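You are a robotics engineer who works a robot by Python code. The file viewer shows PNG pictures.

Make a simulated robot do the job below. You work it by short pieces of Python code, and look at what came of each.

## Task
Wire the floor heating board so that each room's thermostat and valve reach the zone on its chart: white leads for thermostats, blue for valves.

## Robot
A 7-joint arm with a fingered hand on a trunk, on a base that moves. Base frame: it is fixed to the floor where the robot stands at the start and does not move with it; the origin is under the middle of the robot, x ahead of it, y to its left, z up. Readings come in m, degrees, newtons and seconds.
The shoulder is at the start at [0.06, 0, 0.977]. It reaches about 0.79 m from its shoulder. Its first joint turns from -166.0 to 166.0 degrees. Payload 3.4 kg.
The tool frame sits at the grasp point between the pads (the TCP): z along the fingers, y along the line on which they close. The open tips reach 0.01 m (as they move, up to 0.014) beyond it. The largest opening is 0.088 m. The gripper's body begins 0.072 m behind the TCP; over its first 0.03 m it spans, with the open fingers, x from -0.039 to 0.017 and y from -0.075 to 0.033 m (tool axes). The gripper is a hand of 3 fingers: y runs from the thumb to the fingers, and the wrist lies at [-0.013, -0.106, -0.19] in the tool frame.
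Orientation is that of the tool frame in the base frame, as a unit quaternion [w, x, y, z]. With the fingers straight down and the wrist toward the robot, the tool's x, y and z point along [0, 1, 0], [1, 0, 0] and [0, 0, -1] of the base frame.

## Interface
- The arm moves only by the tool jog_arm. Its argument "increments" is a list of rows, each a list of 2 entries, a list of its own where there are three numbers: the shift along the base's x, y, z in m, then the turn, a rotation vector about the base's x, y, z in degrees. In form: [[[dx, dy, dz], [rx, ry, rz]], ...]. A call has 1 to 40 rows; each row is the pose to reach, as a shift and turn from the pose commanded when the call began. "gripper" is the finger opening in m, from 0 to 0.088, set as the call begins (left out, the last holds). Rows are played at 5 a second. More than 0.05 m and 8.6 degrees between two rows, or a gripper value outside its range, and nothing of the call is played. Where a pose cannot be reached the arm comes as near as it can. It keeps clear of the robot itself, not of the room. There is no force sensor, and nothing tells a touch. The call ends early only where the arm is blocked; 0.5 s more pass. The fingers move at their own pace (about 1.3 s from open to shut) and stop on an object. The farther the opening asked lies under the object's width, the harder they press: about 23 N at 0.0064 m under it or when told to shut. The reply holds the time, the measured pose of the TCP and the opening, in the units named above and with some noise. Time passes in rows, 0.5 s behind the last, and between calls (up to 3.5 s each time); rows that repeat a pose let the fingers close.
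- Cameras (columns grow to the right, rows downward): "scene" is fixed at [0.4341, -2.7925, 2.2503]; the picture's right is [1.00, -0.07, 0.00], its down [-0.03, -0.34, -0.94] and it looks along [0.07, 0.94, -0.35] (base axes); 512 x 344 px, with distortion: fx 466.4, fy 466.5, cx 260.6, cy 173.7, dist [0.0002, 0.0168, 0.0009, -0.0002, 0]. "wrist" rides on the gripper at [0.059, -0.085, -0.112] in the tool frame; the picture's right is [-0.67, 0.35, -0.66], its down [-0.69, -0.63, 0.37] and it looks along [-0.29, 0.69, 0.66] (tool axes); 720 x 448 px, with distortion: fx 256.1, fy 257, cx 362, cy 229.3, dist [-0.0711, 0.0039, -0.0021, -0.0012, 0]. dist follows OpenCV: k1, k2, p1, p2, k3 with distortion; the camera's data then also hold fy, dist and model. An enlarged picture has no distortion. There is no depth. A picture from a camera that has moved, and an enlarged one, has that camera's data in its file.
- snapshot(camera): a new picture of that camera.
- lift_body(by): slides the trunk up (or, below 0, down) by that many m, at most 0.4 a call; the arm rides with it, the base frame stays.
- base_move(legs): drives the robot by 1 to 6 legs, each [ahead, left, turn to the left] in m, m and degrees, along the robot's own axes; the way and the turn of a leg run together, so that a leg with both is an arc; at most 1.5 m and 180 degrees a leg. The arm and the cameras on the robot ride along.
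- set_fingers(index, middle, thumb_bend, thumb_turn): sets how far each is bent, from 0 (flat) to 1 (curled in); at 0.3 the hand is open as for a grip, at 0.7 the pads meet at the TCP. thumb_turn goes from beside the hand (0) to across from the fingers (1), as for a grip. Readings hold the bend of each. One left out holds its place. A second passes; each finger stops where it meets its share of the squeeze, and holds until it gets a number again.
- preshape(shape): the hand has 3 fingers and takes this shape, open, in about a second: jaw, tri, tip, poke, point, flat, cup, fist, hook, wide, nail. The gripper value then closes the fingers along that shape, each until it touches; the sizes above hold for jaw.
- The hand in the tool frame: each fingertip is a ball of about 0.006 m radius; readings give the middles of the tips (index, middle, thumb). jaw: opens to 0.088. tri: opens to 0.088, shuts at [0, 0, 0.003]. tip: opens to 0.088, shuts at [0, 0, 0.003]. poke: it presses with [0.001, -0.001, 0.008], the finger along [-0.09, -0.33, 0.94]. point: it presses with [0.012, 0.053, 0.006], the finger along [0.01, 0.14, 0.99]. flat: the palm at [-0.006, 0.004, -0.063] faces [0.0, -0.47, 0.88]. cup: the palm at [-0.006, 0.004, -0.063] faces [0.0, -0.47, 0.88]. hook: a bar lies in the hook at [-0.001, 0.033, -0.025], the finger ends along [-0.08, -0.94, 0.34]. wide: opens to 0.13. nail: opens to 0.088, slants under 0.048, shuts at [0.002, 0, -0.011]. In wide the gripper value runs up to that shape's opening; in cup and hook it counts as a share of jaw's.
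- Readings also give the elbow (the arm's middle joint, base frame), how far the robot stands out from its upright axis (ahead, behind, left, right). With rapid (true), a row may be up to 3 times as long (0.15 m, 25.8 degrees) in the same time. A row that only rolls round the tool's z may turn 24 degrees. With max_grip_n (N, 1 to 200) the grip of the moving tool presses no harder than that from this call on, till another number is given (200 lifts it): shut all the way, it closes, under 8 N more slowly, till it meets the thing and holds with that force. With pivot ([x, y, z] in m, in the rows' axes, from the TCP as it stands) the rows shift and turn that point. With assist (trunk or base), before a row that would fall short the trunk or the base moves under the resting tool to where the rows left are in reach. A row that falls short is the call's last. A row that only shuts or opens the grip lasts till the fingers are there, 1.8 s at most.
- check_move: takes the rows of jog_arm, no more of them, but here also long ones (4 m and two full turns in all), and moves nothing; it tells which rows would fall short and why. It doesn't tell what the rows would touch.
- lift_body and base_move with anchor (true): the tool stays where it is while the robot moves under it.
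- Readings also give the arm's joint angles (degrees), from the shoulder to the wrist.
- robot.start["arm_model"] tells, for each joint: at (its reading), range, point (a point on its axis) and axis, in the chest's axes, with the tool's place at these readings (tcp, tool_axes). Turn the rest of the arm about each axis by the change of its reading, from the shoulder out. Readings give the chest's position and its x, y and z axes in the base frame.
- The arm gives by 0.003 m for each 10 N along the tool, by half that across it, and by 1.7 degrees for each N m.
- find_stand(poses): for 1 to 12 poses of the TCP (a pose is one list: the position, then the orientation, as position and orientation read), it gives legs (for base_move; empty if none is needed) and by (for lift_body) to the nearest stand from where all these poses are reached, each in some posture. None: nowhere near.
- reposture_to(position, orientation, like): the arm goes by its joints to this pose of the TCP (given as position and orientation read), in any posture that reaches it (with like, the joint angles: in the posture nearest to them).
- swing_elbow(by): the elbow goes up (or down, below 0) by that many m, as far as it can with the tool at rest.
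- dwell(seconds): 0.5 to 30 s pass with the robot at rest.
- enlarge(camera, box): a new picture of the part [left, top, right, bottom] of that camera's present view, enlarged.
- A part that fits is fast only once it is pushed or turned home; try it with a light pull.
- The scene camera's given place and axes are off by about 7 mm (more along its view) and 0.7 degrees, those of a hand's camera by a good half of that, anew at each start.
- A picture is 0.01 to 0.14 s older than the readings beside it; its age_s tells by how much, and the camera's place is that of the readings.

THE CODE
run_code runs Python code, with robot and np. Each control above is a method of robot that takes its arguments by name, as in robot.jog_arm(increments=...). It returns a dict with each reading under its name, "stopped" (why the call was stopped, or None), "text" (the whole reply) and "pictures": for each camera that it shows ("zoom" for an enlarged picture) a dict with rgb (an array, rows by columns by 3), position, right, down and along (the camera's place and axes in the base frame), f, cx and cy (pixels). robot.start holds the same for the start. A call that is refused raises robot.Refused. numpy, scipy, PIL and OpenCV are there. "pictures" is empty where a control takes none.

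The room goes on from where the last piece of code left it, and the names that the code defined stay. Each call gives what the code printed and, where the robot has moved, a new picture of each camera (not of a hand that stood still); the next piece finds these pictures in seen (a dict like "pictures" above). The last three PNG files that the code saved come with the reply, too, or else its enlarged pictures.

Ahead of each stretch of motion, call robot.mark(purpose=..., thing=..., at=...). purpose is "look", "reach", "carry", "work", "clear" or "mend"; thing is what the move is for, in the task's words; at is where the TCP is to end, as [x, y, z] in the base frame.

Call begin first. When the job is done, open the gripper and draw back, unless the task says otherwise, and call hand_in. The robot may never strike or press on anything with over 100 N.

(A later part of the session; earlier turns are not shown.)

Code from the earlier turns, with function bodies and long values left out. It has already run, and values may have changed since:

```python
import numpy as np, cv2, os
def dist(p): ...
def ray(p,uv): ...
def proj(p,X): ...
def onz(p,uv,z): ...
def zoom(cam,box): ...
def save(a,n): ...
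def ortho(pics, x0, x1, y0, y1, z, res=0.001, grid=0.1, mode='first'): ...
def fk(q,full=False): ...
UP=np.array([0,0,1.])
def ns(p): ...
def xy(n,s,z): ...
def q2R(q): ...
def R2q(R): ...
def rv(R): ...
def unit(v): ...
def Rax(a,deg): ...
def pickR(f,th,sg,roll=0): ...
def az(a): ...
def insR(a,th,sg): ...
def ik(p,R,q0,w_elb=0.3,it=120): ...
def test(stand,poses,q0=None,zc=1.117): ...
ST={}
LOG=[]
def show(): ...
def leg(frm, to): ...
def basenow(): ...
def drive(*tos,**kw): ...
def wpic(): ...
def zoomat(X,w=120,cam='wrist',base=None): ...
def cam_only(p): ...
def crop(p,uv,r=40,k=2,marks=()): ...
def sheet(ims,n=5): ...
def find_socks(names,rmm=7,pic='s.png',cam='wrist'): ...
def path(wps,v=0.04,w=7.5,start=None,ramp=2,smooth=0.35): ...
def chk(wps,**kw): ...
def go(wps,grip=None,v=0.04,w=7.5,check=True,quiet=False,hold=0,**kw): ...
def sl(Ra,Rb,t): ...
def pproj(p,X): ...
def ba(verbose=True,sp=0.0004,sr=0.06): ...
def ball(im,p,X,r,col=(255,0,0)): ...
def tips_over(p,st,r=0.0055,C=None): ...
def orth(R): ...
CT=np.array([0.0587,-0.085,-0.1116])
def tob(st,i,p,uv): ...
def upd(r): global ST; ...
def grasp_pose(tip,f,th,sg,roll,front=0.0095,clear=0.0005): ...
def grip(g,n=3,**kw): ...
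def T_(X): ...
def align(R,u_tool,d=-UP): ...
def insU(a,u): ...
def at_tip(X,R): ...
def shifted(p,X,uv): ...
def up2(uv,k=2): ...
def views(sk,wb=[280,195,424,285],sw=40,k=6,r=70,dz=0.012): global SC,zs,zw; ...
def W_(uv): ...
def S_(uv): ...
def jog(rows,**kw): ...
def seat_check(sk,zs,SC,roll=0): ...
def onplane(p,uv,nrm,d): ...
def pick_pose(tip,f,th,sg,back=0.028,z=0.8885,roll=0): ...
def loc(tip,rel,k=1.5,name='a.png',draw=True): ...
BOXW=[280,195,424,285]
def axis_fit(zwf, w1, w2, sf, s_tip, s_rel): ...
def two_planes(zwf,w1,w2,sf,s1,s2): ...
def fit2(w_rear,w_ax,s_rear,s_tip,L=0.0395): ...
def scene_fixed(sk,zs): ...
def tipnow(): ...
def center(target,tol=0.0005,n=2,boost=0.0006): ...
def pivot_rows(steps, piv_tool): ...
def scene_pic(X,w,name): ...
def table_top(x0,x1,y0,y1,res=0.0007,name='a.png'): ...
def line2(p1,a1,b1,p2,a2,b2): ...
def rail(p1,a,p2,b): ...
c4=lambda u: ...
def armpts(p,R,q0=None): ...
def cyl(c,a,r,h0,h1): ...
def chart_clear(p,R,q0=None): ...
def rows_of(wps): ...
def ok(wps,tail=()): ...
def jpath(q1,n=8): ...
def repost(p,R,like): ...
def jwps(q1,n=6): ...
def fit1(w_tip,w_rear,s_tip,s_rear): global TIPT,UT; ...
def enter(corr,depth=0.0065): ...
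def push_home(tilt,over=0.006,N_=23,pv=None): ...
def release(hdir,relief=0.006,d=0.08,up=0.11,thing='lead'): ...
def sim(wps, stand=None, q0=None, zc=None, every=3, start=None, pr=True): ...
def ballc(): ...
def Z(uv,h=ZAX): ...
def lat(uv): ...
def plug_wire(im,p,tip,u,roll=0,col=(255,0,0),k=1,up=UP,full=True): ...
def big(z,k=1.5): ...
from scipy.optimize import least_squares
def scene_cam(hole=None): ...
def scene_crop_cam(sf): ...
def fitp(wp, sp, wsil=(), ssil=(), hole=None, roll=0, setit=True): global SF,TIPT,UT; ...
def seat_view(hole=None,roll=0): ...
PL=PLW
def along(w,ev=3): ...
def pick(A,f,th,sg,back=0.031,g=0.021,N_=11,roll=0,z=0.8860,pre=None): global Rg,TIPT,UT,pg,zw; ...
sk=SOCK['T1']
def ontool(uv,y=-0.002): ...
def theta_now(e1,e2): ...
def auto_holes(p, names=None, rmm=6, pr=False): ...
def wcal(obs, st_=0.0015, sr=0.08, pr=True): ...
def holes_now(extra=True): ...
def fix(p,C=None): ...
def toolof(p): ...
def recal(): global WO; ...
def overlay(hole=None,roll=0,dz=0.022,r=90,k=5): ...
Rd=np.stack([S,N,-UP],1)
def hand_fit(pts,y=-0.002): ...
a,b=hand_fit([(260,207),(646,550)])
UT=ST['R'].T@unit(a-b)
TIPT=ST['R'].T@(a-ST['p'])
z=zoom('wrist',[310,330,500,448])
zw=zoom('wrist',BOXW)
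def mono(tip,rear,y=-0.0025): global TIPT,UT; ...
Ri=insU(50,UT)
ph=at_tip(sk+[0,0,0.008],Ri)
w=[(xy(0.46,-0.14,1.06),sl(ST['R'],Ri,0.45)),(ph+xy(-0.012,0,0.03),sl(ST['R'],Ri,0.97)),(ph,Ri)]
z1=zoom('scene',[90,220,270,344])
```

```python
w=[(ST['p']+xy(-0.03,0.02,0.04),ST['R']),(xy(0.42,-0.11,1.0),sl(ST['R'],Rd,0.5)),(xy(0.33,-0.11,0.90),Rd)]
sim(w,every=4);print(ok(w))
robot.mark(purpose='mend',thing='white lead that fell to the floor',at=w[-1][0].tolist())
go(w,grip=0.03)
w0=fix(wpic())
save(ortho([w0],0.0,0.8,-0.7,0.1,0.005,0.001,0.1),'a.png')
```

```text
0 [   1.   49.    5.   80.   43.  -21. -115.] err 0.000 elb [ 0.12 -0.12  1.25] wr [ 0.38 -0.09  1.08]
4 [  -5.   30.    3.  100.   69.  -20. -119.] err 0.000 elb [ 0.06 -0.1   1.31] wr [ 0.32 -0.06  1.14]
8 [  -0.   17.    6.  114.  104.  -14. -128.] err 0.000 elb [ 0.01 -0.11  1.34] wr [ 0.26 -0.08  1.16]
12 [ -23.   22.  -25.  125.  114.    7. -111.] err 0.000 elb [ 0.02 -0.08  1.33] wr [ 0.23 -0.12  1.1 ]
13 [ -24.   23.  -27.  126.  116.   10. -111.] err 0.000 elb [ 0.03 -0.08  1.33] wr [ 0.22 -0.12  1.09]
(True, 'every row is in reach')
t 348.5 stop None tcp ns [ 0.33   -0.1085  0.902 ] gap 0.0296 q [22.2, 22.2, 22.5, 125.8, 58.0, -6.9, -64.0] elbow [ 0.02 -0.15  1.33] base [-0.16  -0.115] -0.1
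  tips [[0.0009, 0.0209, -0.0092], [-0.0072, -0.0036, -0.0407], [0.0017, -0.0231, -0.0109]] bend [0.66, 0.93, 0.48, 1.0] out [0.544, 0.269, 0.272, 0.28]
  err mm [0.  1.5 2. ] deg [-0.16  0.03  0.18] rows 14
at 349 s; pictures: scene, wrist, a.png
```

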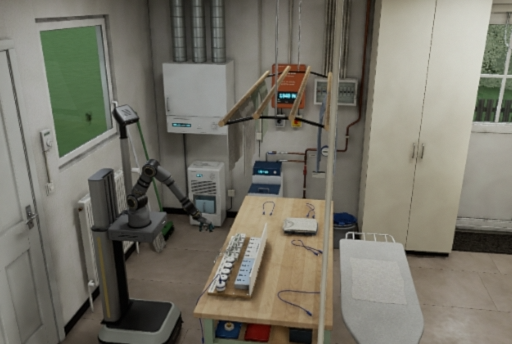

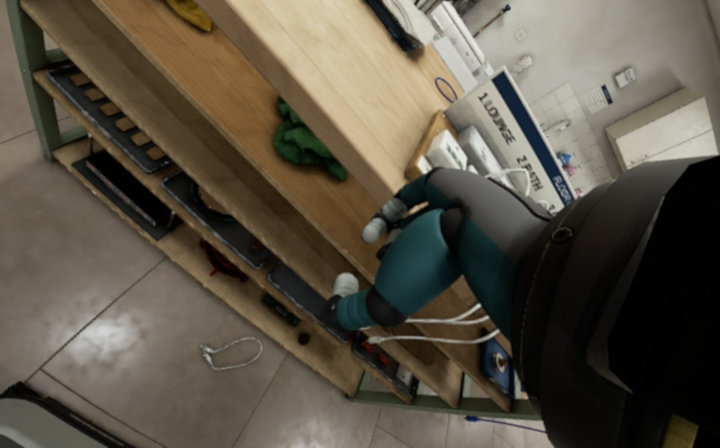

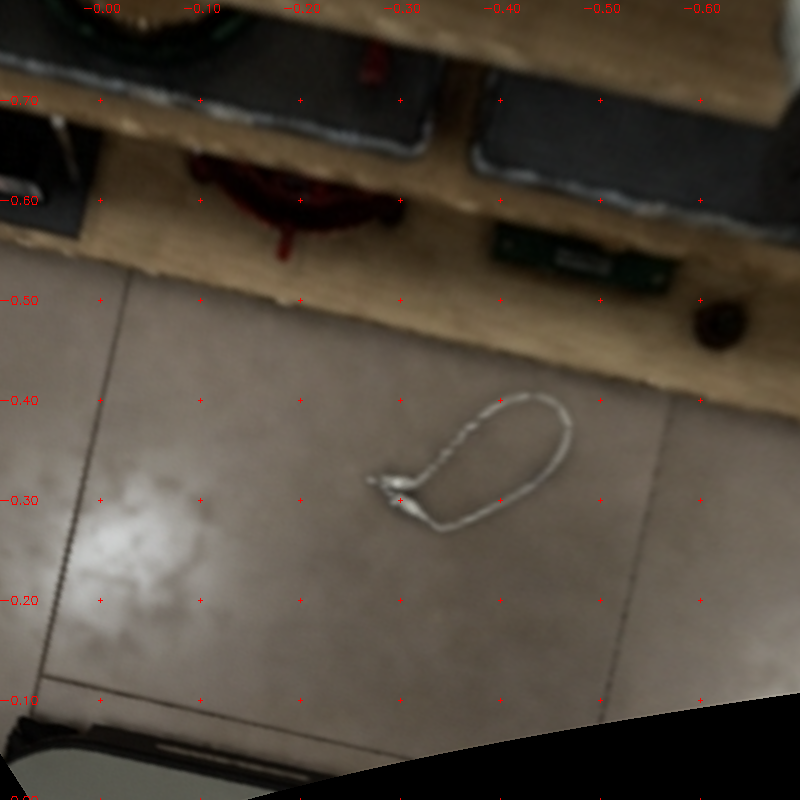

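```python
zw=zoom('wrist',[172,315,292,390]);save(big(zw),'a.png');zz=fix(zw)
save(ortho([zz],0.24,0.36,-0.38,-0.24,0.006,0.00015,0.02),'b.png')
```

```text
at 349 s; pictures: a.png, b.png
```

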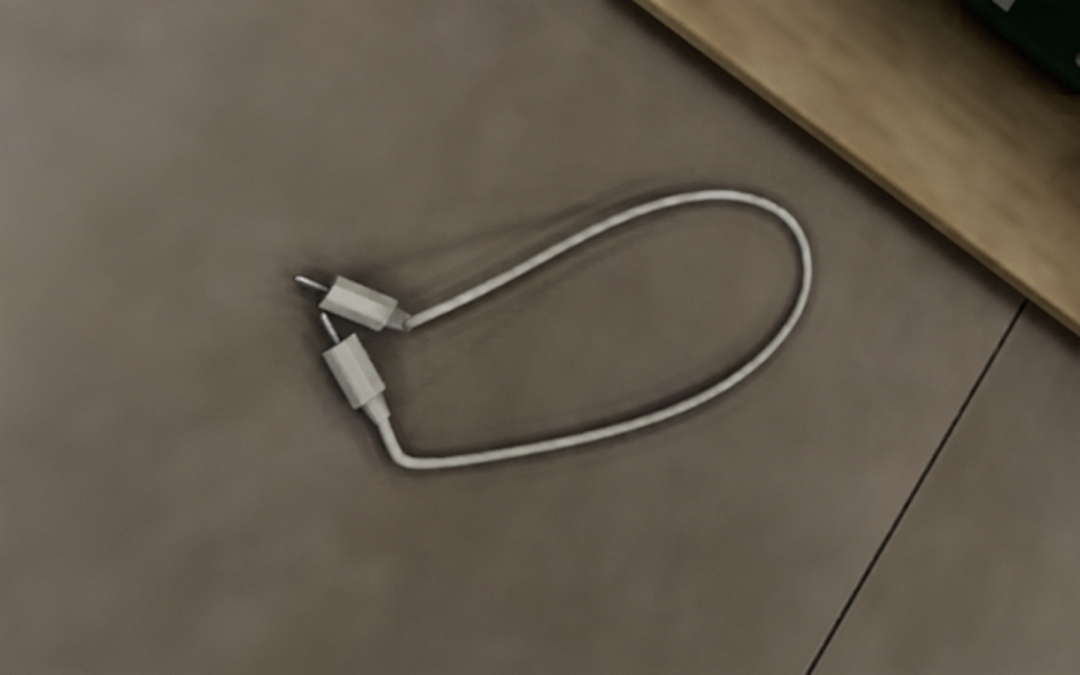

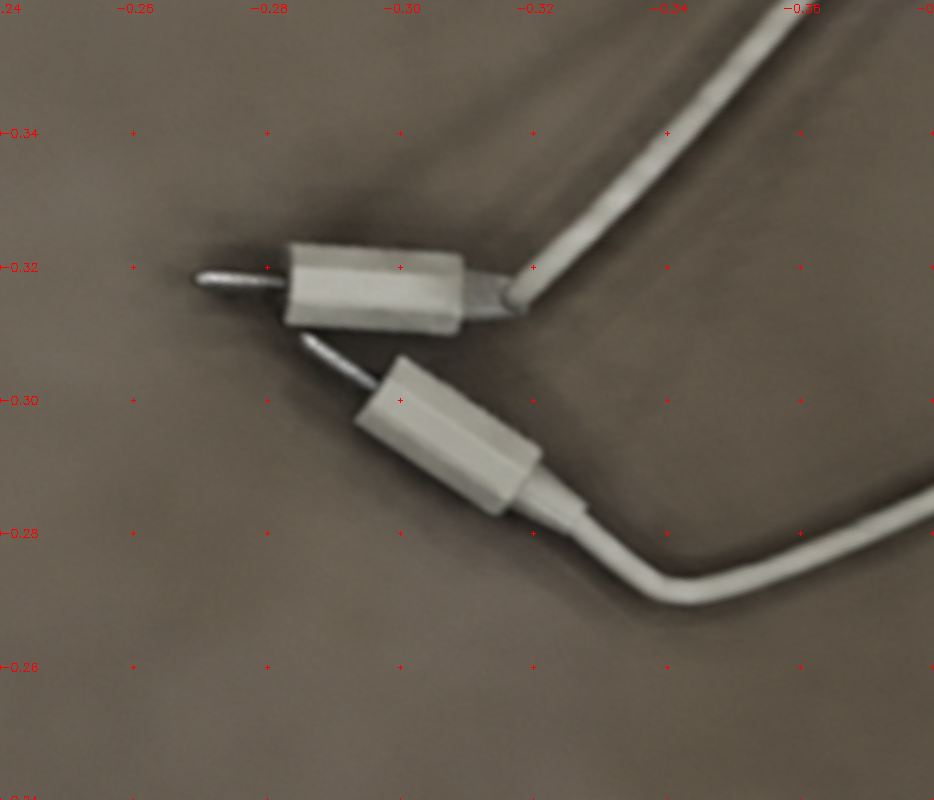

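```python
A=onz(zz,up2((323,314),1.5),0.006);B=onz(zz,up2((381,418),1.5),0.006);f=unit(A-B);print(ns(A),np.linalg.norm(A-B),ns(f))
PJ=np.array([0,0,0.003])
def jaw_pose(tip,f,th,sg,back=0.028,z=0.006,roll=0):
    f=unit([f[0],f[1],0]);R=pickR(f,th,sg,roll);c=np.array(tip,float)-f*back;c[2]=z;return c-R@PJ,R
pg,Rg=jaw_pose(A,f,2,1)
sim([(pg+[0,0,0.06],Rg),(pg,Rg)],zc=0.535,every=4)
upd(robot.lift_body(by=-0.285));upd(robot.lift_body(by=-0.28));show();print(ST['chest position'])
upd(robot.preshape(shape='jaw'));show()
print(ok([(pg+[0,0,0.06],Rg),(pg,Rg)]))
zw=zoomat(A-f*0.025,144);save(plug_wire(big(zw),fix(zw),A,f,0,k=1.5),'a.png')
```

```text
[ 0.3629 -0.2141  0.006 ] 0.04792880957359395 [0.3771 0.9262 0.    ]
0 [ 27.  25.  26. 125.  54.  -9. -62.] err 0.000 elb [ 0.03 -0.16  0.76] wr [ 0.23 -0.13  0.52]
4 [ 43.  52.  32. 115.  32. -22. -54.] err 0.000 elb [ 0.08 -0.26  0.67] wr [ 0.24 -0.19  0.41]
8 [ 44.  83.  29.  92.  22. -30. -50.] err 0.000 elb [ 0.1  -0.29  0.54] wr [ 0.25 -0.22  0.27]
11 [ 42.  98.  28.  75.  16. -29. -48.] err 0.000 elb [ 0.1  -0.27  0.47] wr [ 0.25 -0.22  0.2 ]
t 356.8 stop None tcp ns [ 0.3316 -0.109   0.337 ] gap 0.0296 q [21.9, 22.3, 22.1, 125.8, 56.3, -6.9, -62.4] elbow [ 0.03 -0.15  0.76] base [-0.16  -0.115] -0.1
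  tips [[0.0009, 0.0209, -0.0092], [-0.0072, -0.0036, -0.0407], [0.0017, -0.0231, -0.0109]] bend [0.66, 0.93, 0.48, 1.0] out [0.545, 0.269, 0.272, 0.28]
[-0.1795, -0.0795, 0.5343]
t 357.7 stop None tcp ns [ 0.3314 -0.1088  0.3366] gap 0.0787 q [22.0, 22.4, 22.3, 125.8, 56.2, -7.0, -62.3] elbow [ 0.03 -0.15  0.76] base [-0.16  -0.115] -0.1
  tips [[0.0054, 0.0482, 0.003], [-0.0093, 0.0436, 0.0042], [0.001, -0.0492, 0.0019]] bend [0.31, 0.36, 0.35, 0.98] out [0.552, 0.269, 0.272, 0.28]
(True, 'every row is in reach')
at 358 s; pictures: scene, wrist, a.png
```

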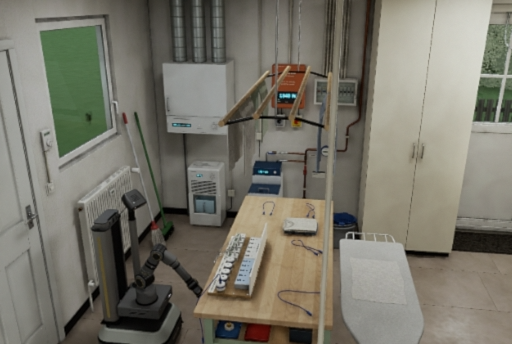

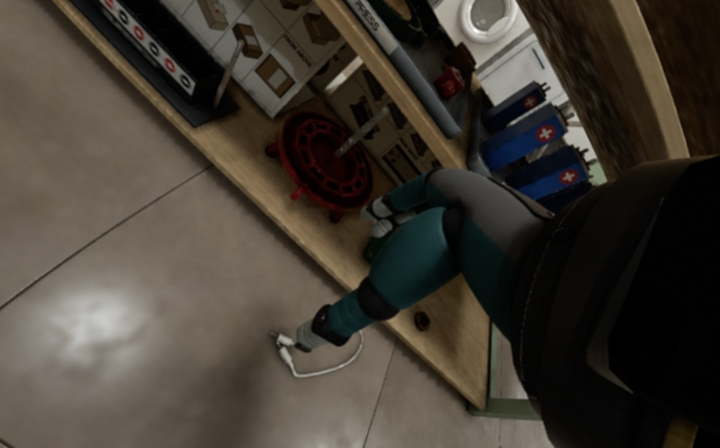

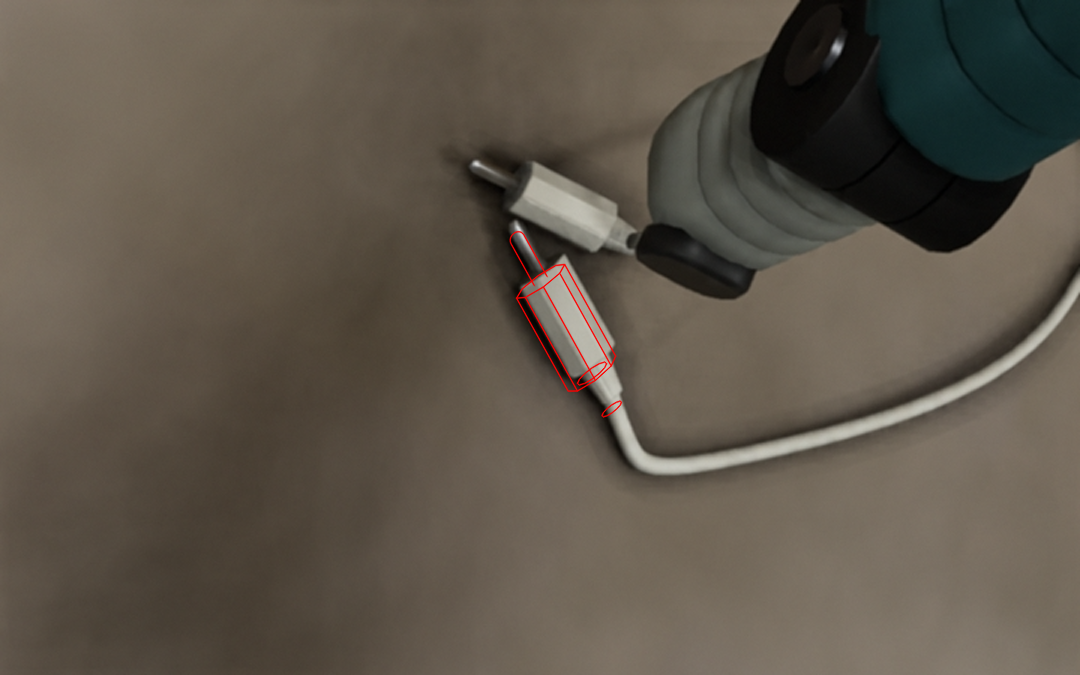

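```python
z=fix(zw);A=onz(z,W_((514,222)),0.006);B=onz(z,W_((611,394)),0.006);f=unit(A-B);print(ns(A),np.linalg.norm(A-B),ns(f))
A2=onz(z,W_((471,163)),0.006);B2=onz(z,W_((630,243)),0.006);f2=unit(A2-B2)
pg,Rg=jaw_pose(A,f,2,1,z=0.006)
p_=pg-f*0.016
go([(p_+[0,0,0.09],Rg),(p_+[0,0,0.020],Rg)],grip=0.019)
zw=zoom('wrist',[250,195,394,285]);im=plug_wire(big(zw),fix(zw),A,f,0,k=1.5);save(plug_wire(im,fix(zw),A2,f2,0,k=1.5),'a.png')
```

```text
[ 0.3649 -0.2127  0.006 ] 0.04882812682236444 [0.3714 0.9285 0.    ]
t 362.7 stop None tcp ns [ 0.3469 -0.2562  0.0278] gap 0.0171 q [44.5, 93.4, 27.8, 80.9, 16.4, -28.4, -48.5] elbow [ 0.09 -0.28  0.49] base [-0.16  -0.115] -0.1
  tips [[0.0058, 0.0148, 0.0042], [-0.009, 0.015, 0.003], [0.0002, -0.0158, 0.0025]] bend [0.61, 0.62, 0.62, 1.0] out [0.549, 0.269, 0.272, 0.28]
  err mm [-1.6 -2.6 -1.2] deg [ 0.04  0.24 -0.26] rows 11
at 363 s; pictures: scene, wrist, a.png
```

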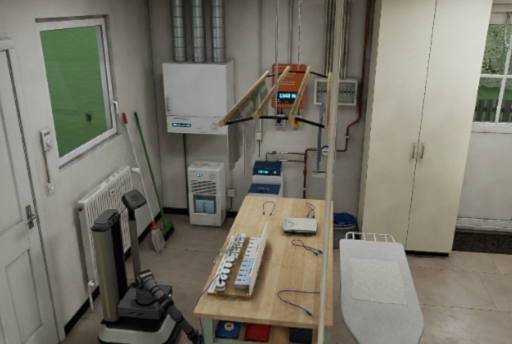

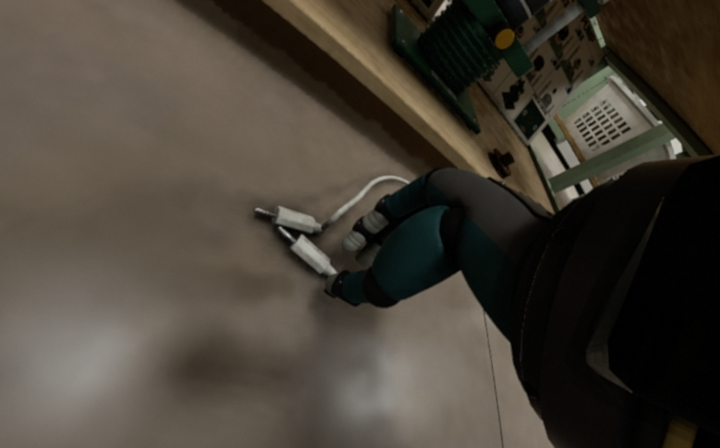

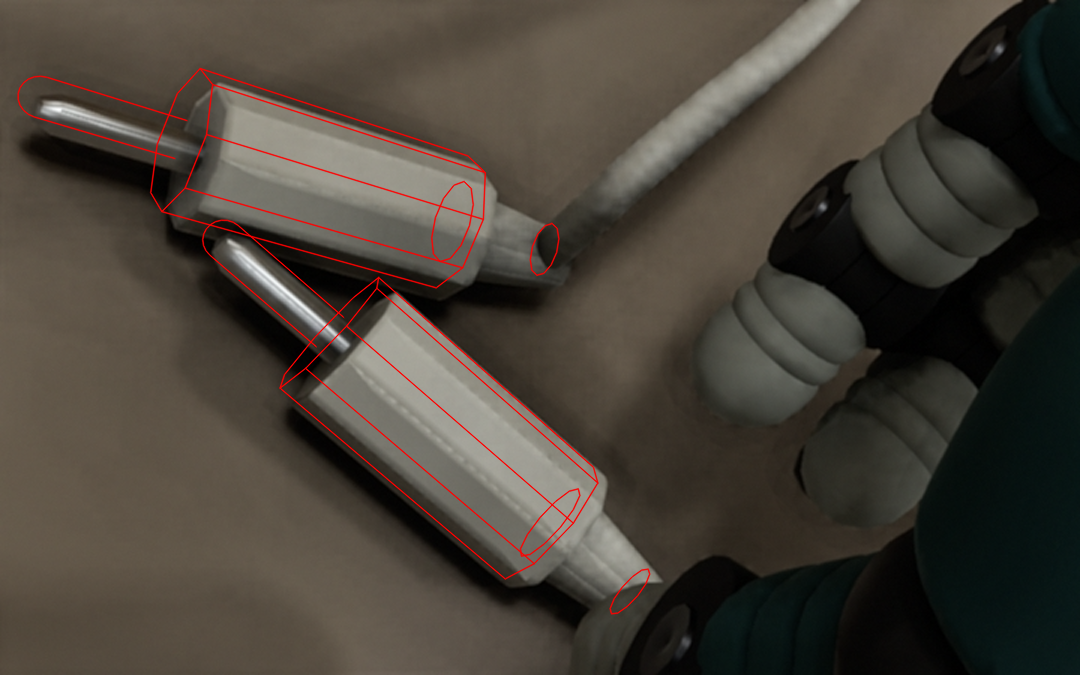

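```python
z=fix(zw)
def flat_fit(z,tip,rear):
    best=None
    for h in np.arange(-0.006,0.006,0.0001):
        a=onz(z,W_(tip),A[2]+h);b=onz(z,W_(rear),A[2]+h);e=abs(np.linalg.norm(a-b)-PL['pin']-PL['body'])
        if best is None or e<best[0]: best=(e,a,unit(a-b),h)
    print('height offset',round(best[3]*1e3,1),ns(best[1]),ns(best[2]));return best[1],best[2]
flat_fit(z,(218,242),(570,543))
A=onz(z,W_((218,242)),0.006);f=unit(A-onz(z,W_((570,543)),0.006));print(ns(A),ns(f))
pg,Rg=jaw_pose(A,f,2,1,back=0.0275,z=0.006)
go([(pg-f*0.016+[0,0,0.006],Rg),(pg-f*0.010+[0,0,0.0015],Rg),(pg+[0,0,0.001],Rg),(pg+[0,0,-0.003],Rg)],v=0.008,grip=0.020)
zw=zoom('wrist',[270,195,414,285]);save(plug_wire(big(zw),fix(zw),A,f,0,k=1.5),'a.png')
```

```text
height offset 4.2 [ 0.3613 -0.2127  0.0102] [0.3658 0.9307 0.    ]
[ 0.3638 -0.2139  0.006 ] [0.3658 0.9307 0.    ]
t 364.6 stop None tcp ns [ 0.357  -0.24    0.0097] gap 0.02 q [41.1, 97.8, 28.0, 75.3, 16.3, -28.1, -48.0] elbow [ 0.1  -0.27  0.47] base [-0.16  -0.115] -0.1
  tips [[0.0055, 0.016, 0.004], [-0.009, 0.0158, 0.0034], [-0.002, -0.0166, 0.0019]] bend [0.6, 0.61, 0.61, 1.0] out [0.559, 0.269, 0.272, 0.28]
  err mm [ 3.3 -0.4  3.7] deg [ 0.06 -0.27 -0.  ] rows 7
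at 365 s; pictures: scene, wrist, a.png
```

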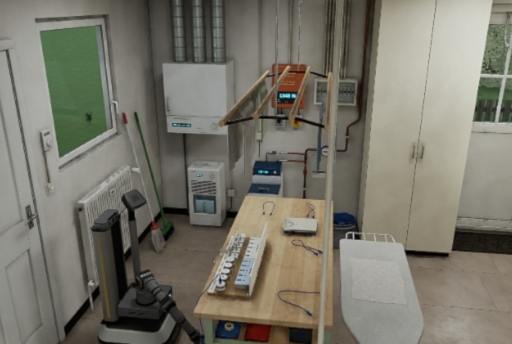

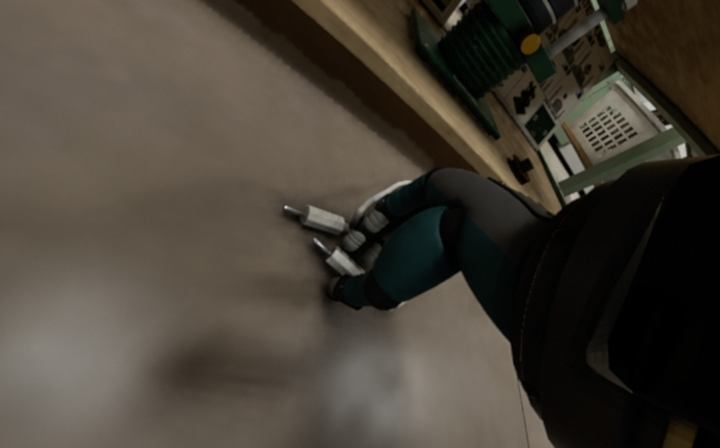

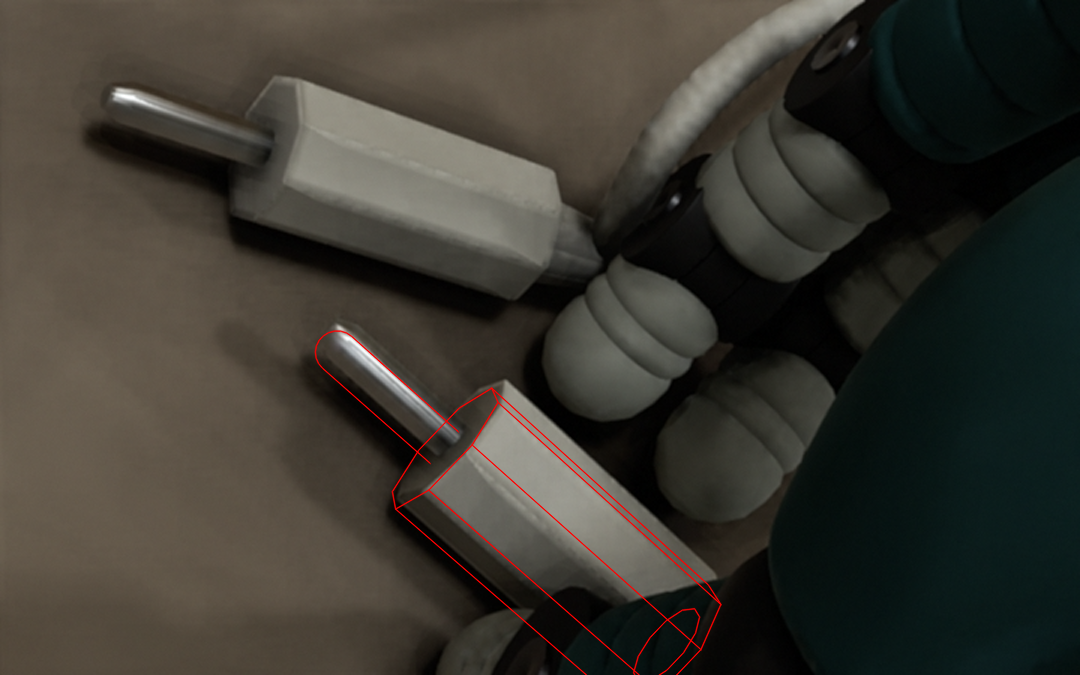

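```python
grip(0.0,1,max_grip_n=10)
BOXJ=[270,205,414,295]
zw=zoom('wrist',BOXJ);save(big(zw),'a.png');im0=big(zw)
jog([[0,0,0.006],[0,0,0.014],[0,0,0.024]])
zw=zoom('wrist',BOXJ);save(big(zw),'b.png')
```

```text
t 365.5 stop None tcp ns [ 0.359  -0.2408  0.0122] gap 0.0045 q [41.3, 98.1, 28.3, 75.1, 15.6, -28.6, -47.7] elbow [ 0.1  -0.27  0.47] base [-0.16  -0.115] -0.1
  tips [[0.0043, 0.0108, 0.0045], [-0.0092, 0.0104, 0.0038], [0.0, -0.0123, 0.0032]] bend [0.62, 0.66, 0.66, 1.0] out [0.555, 0.269, 0.272, 0.28]
t 366.6 stop None tcp ns [ 0.3557 -0.2366  0.0304] gap 0.0035 q [41.8, 93.4, 28.0, 80.9, 17.5, -29.6, -47.7] elbow [ 0.1  -0.28  0.49] base [-0.16  -0.115] -0.1
  tips [[0.0052, 0.0077, 0.0043], [-0.0095, 0.0089, 0.0029], [-0.0011, -0.0121, 0.0035]] bend [0.66, 0.67, 0.68, 1.0] out [0.552, 0.269, 0.272, 0.28]
at 367 s; pictures: scene, wrist, a.png, b.png
```

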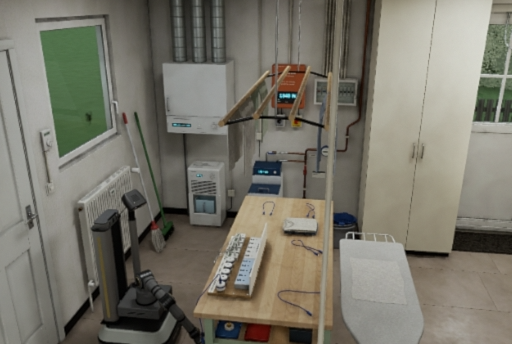

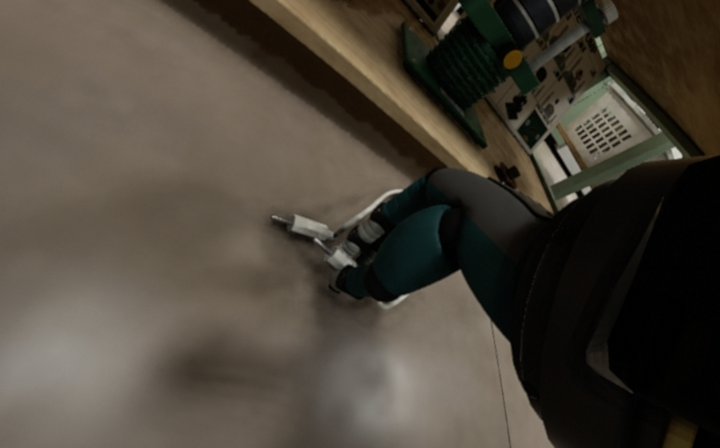

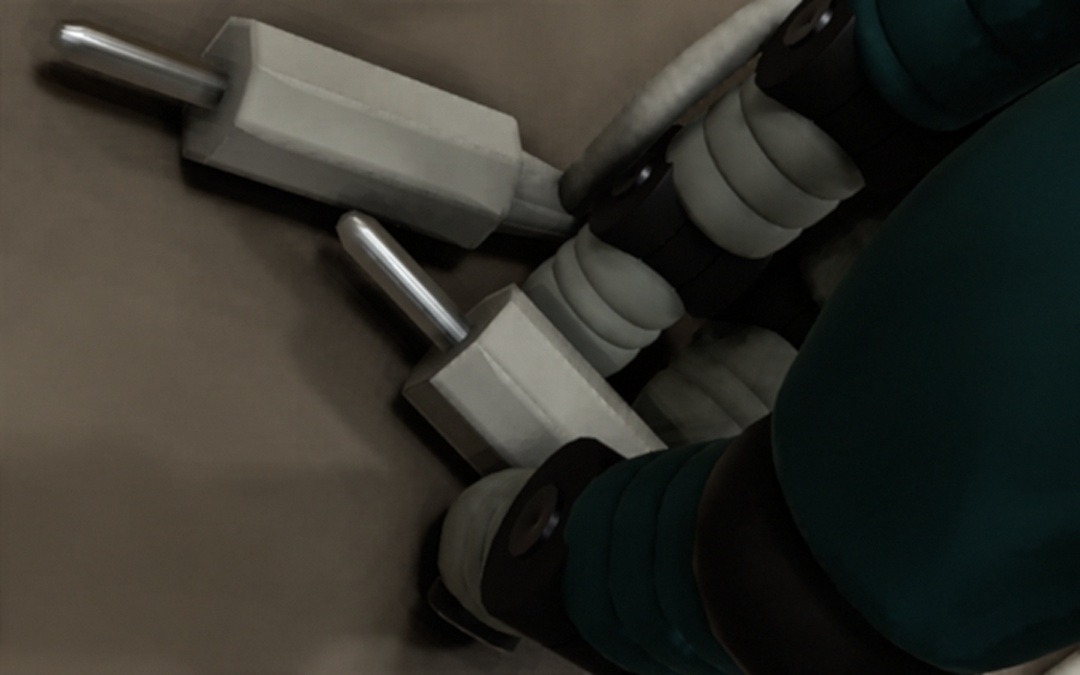

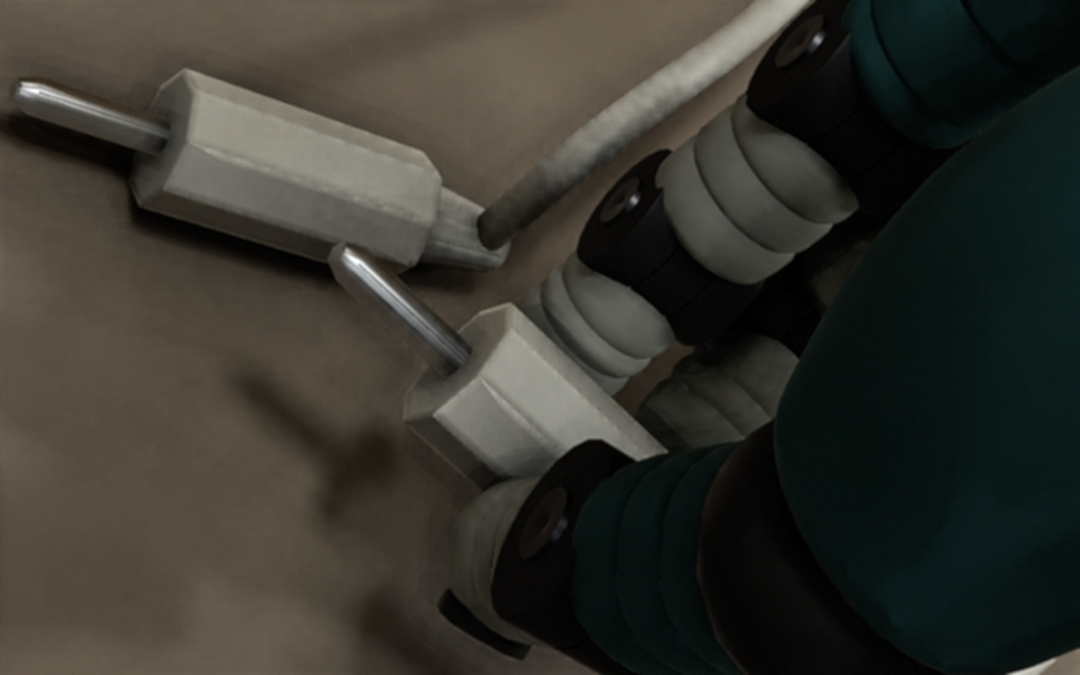

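```python
for y in(-0.001,-0.002,-0.003):
    a,b=hand_fit([(337,250),(465,362)],y);print(y,T_(a),T_(b),np.linalg.norm(a-b),ST['R'].T@unit(a-b))
    a2,b2=hand_fit([(517,308),(668,452)],y);print(ST['R'].T@unit(a2-b2))
a,b=hand_fit([(337,250),(465,362)],-0.002);u=unit(a2-b2)
im=big(zw);plug_wire(im,fix(zw),a,u,0,k=1.5)
for t in ST['fingertips']:
    X=ST['p']+ST['R']@np.array(t);uv=(proj(fix(zw),X)[0]+0.5)*1.5-0.5;r_=0.0058*zw['f']*1.5/np.linalg.norm(X-zw['position']);cv2.circle(im,(int(uv[0]),int(uv[1])),int(r_),(0,255,0),1)
save(im,'a.png')
```

```text
-0.001 [26.1 -1.   5. ] [12.  -1.   4.2] 0.014091609208842198 [0.9985 0.     0.0555]
[1.     0.     0.0063]
-0.002 [26.4 -2.   3.7] [12.5 -2.   2.9] 0.013940067634234875 [0.9985 0.     0.0555]
[1.     0.     0.0063]
-0.003 [26.7 -3.   2.4] [13.  -3.   1.6] 0.013788526059627524 [ 0.9985 -0.      0.0555]
[1.     0.     0.0063]
at 367 s; pictures: a.png
```

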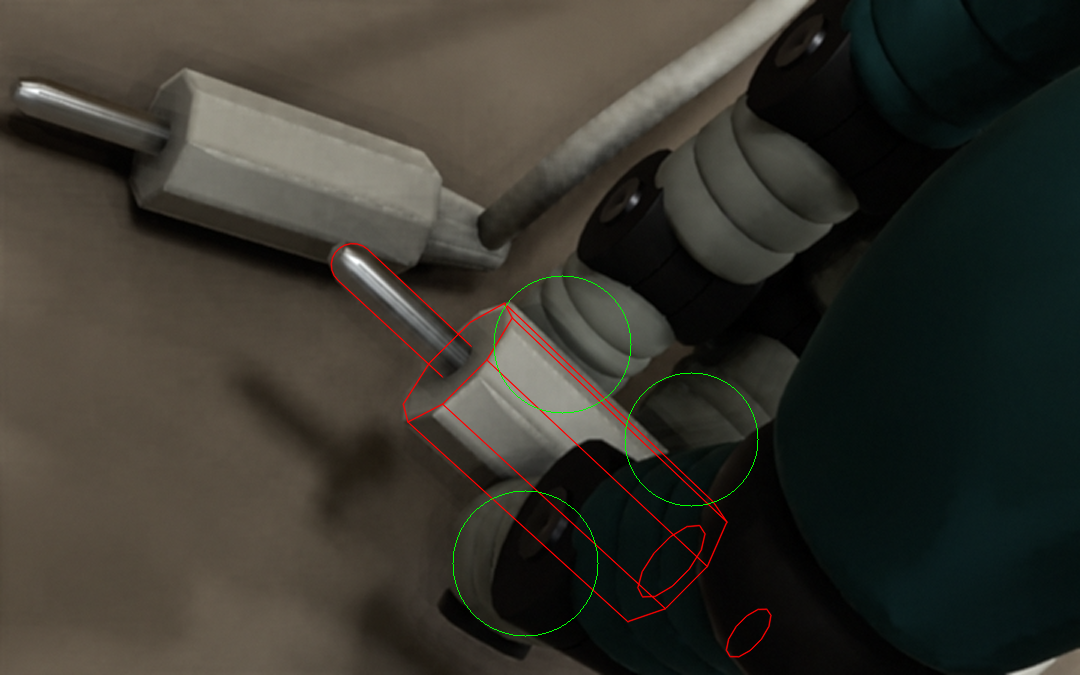

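```python
UT=ST['R'].T@u;TIPT=ST['R'].T@(a-ST['p']);pg=ST['p'].copy();Rg=ST['R'].copy()
Rl=align(insR(42,0,1),unit([0.90,-0.42,-0.05]))
w=[(xy(0.375,-0.24,0.15),sl(Rg,Rl,0.4)),(xy(0.385,-0.20,0.33),sl(Rg,Rl,0.75)),(xy(0.37,-0.12,0.54),Rl)]
sim(w,every=3)
robot.mark(purpose='mend',thing='white lead from the floor back to the HALL thermostat',at=(sk+[0,0,0.03]).tolist())
go(w)
def gripcheck(name='a.png',y=None):
    global zw
    zw=zoom('wrist',BOXJ);ST['p'],ST['R']=toolof(zw);im=big(zw);g=np.clip(110/max(im.mean(),1),1,2.5)
    im=np.clip(im*g,0,255).astype(np.uint8);save(plug_wire(im,fix(zw),tipnow(),ST['R']@UT,0,k=1.5),name)
gripcheck()
```

```text
0 [ 42.  93.  28.  82.  16. -32. -48.] err 0.000 elb [ 0.1  -0.28  0.49] wr [ 0.25 -0.21  0.22]
3 [ 38.  87.  27.  93.  10. -52. -50.] err 0.000 elb [ 0.11 -0.27  0.52] wr [ 0.23 -0.18  0.24]
6 [ 33.  78.  24. 104.   6. -72. -57.] err 0.000 elb [ 0.13 -0.25  0.56] wr [ 0.21 -0.15  0.27]
9 [ 28.  65.  24. 117.   6. -88. -67.] err 0.000 elb [ 0.13 -0.22  0.61] wr [ 0.19 -0.12  0.33]
12 [ 24.  49.  25. 129.   6. -94. -77.] err 0.000 elb [ 0.1  -0.19  0.68] wr [ 0.18 -0.1   0.39]
15 [ 23.  29.  31. 137.  10. -91. -86.] err 0.000 elb [ 0.05 -0.16  0.75] wr [ 0.17 -0.08  0.47]
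17 [ 22.  22.  33. 139.  12. -88. -88.] err 0.000 elb [ 0.02 -0.14  0.77] wr [ 0.16 -0.07  0.5 ]
t 370.8 stop None tcp ns [ 0.3694 -0.1192  0.5391] gap 0.0035 q [22.8, 22.3, 34.1, 138.6, 12.6, -88.5, -88.7] elbow [ 0.03 -0.15  0.77] base [-0.16  -0.115] -0.1
  tips [[0.0052, 0.0077, 0.0043], [-0.0095, 0.0089, 0.0029], [-0.0011, -0.0121, 0.0035]] bend [0.66, 0.67, 0.68, 1.0] out [0.547, 0.269, 0.272, 0.28]
  err mm [-0.6  0.8 -0.9] deg [ 0.12 -0.26 -0.36] rows 18
at 371 s; pictures: scene, wrist, a.png
```

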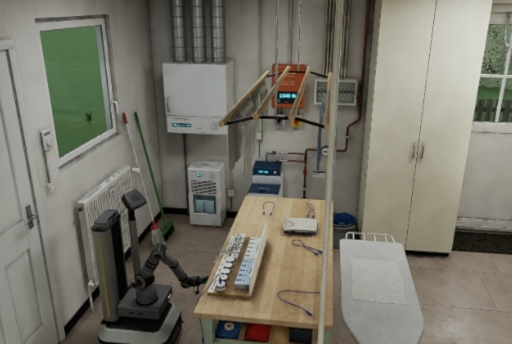

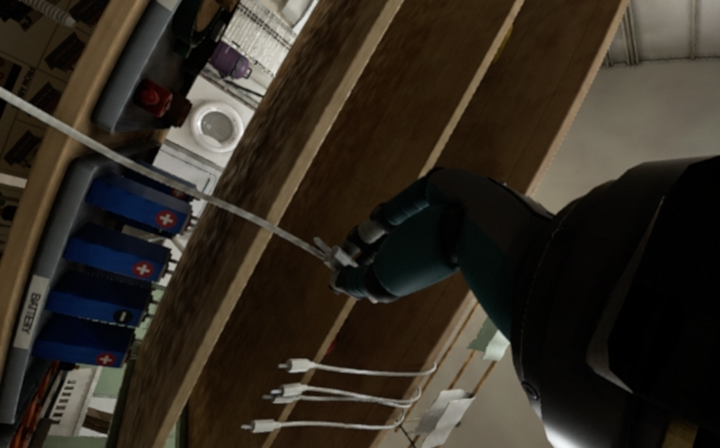

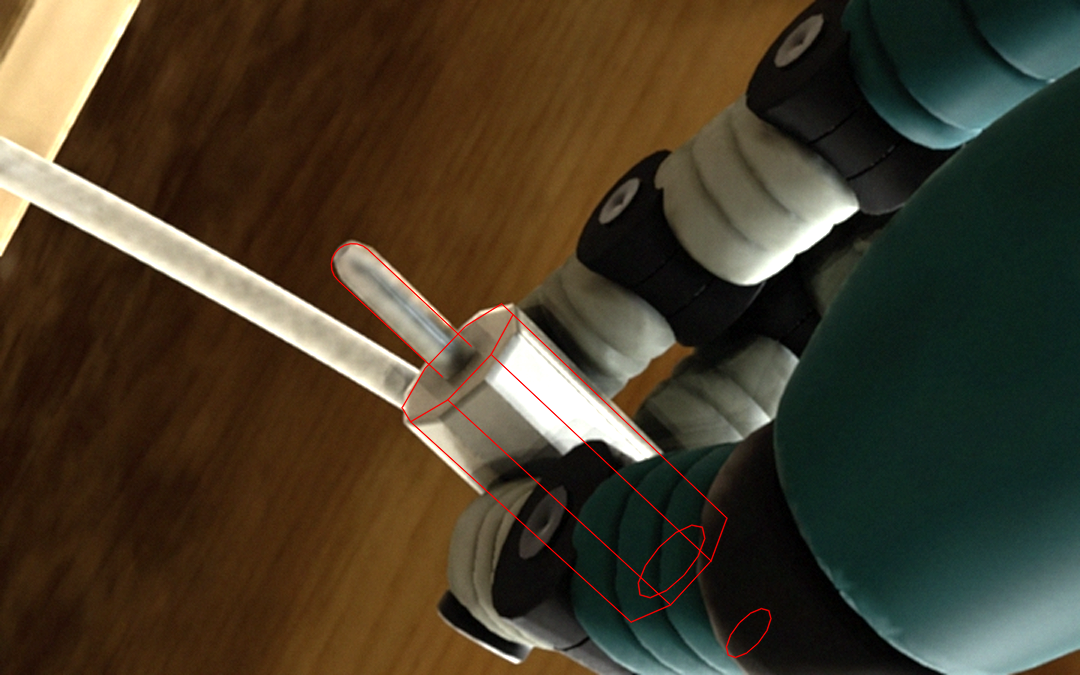

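```python
z=zoom('wrist',[235,320,445,448]);HW2=fix(z);save(np.clip(big(z).astype(float)*1.6,0,255).astype(np.uint8),'b.png')
upd(robot.lift_body(by=0.285));upd(robot.lift_body(by=0.28));show();print(ST['chest position'])
gripcheck();s3=scene_pic(xy(0.40,-0.13,1.0),90,'c.png')
```

```text
t 382.8 stop None tcp ns [ 0.3697 -0.1191  1.1043] gap 0.004 q [23.9, 22.1, 35.2, 138.8, 12.5, -88.3, -88.9] elbow [ 0.02 -0.15  1.33] base [-0.16  -0.115] -0.1
  tips [[0.0052, 0.0077, 0.0043], [-0.0081, 0.0089, 0.0029], [-0.0011, -0.0121, 0.0035]] bend [0.66, 0.68, 0.67, 1.0] out [0.547, 0.269, 0.272, 0.28]
[-0.1788, -0.0798, 1.0965]
at 383 s; pictures: scene, wrist, b.png, a.png, c.png
```

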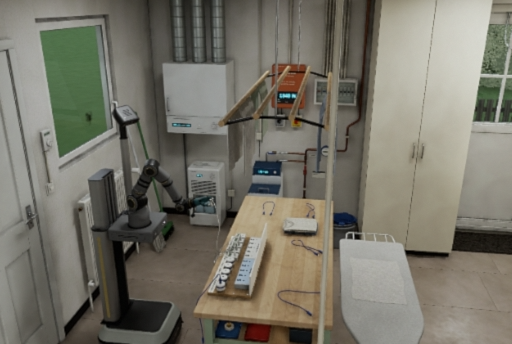

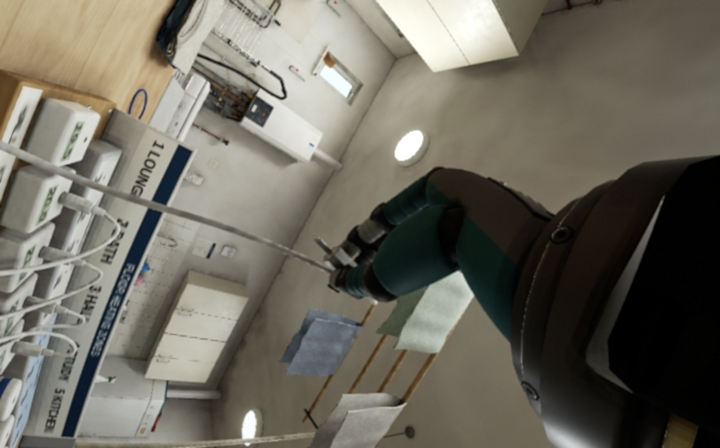

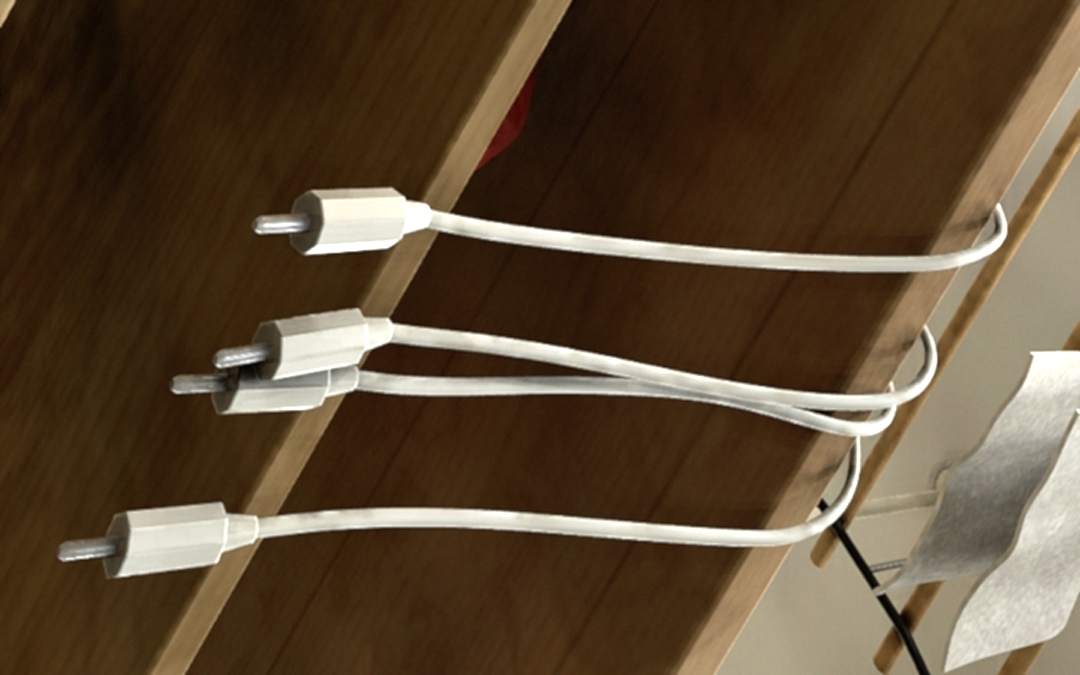

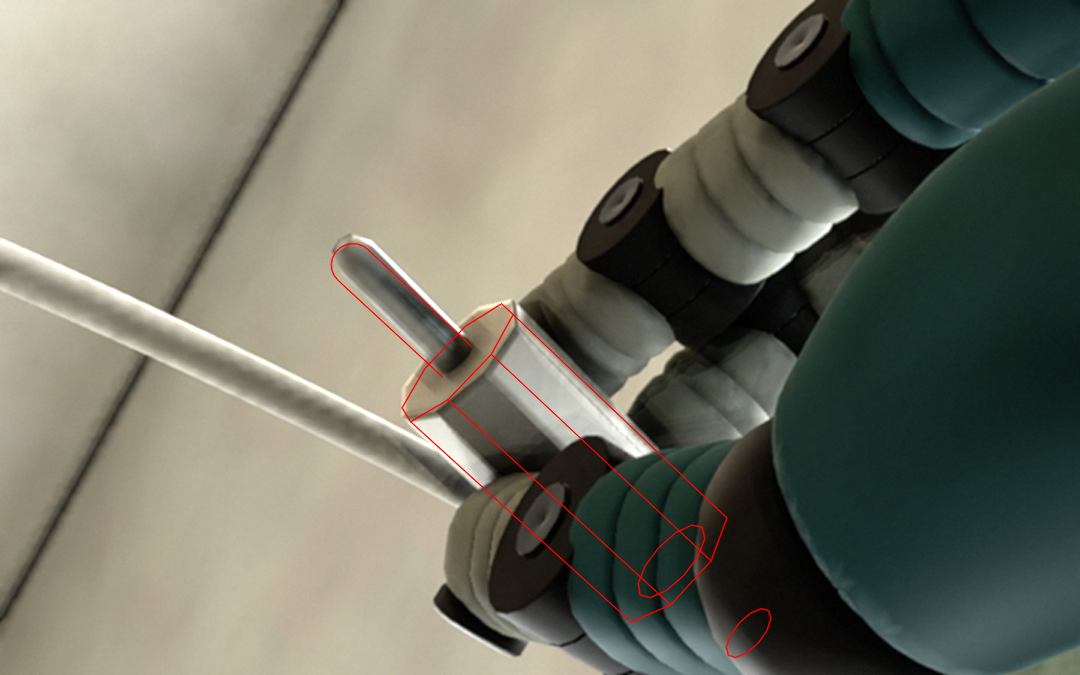

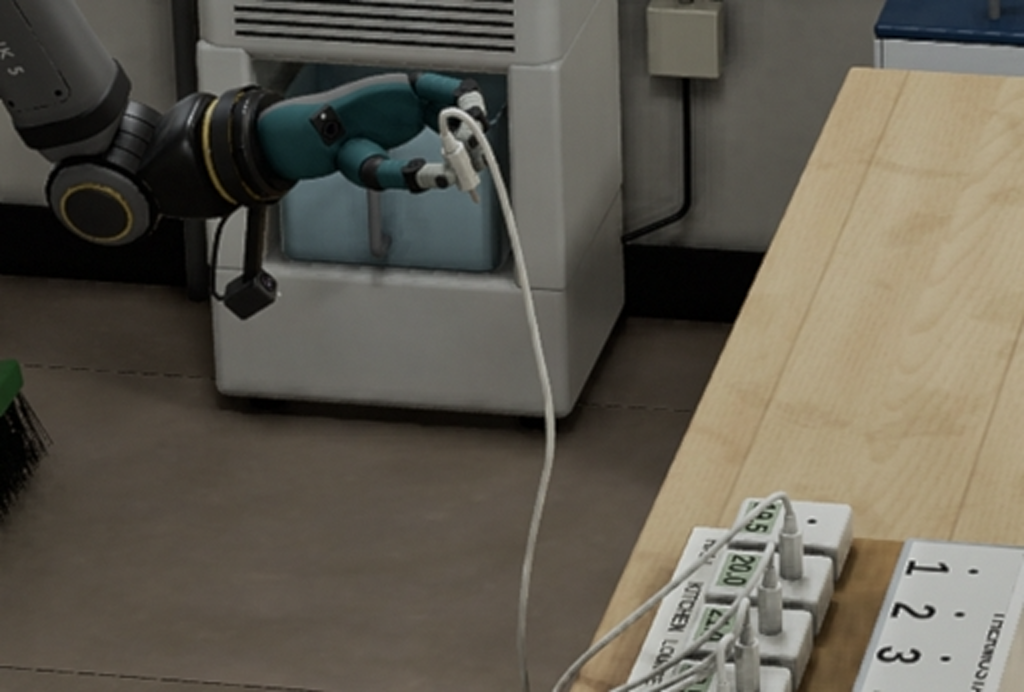

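```python
UT=unit([1,0,0.0])
Ri=insU(42,UT);ph=at_tip(sk+[0,0,0.008],Ri);print('cam',ns(ph+Ri@CT))
w=[(xy(0.46,-0.175,1.06),sl(ST['R'],Ri,0.35)),(ph+xy(-0.012,0,0.03),sl(ST['R'],Ri,0.97)),(ph,Ri)]
go(w)
recal()
views(sk,wb=BOXJ,dz=0.022,r=90,k=5)
```

```text
cam [ 0.4231 -0.1393  0.8997]
t 387.1 stop None tcp ns [ 0.5626 -0.151   0.9577] gap 0.004 q [12.6, 61.4, 19.3, 84.9, 2.2, -55.5, -108.3] elbow [ 0.14 -0.16  1.19] base [-0.16  -0.115] -0.1
  tips [[0.0041, 0.0071, 0.0045], [-0.0081, 0.0089, 0.0029], [-0.0002, -0.0119, 0.0029]] bend [0.66, 0.68, 0.67, 1.0] out [0.742, 0.269, 0.272, 0.28]
  err mm [-0.2 -0.3 -0.7] deg [-0.22  0.11 -0.16] rows 9
WO [0. 0. 0.] 0
sock in wrist pic [272.4124 184.5067] in scene pic [450.9791 657.5751]
at 387 s; pictures: scene, wrist, a.png, b.png
```

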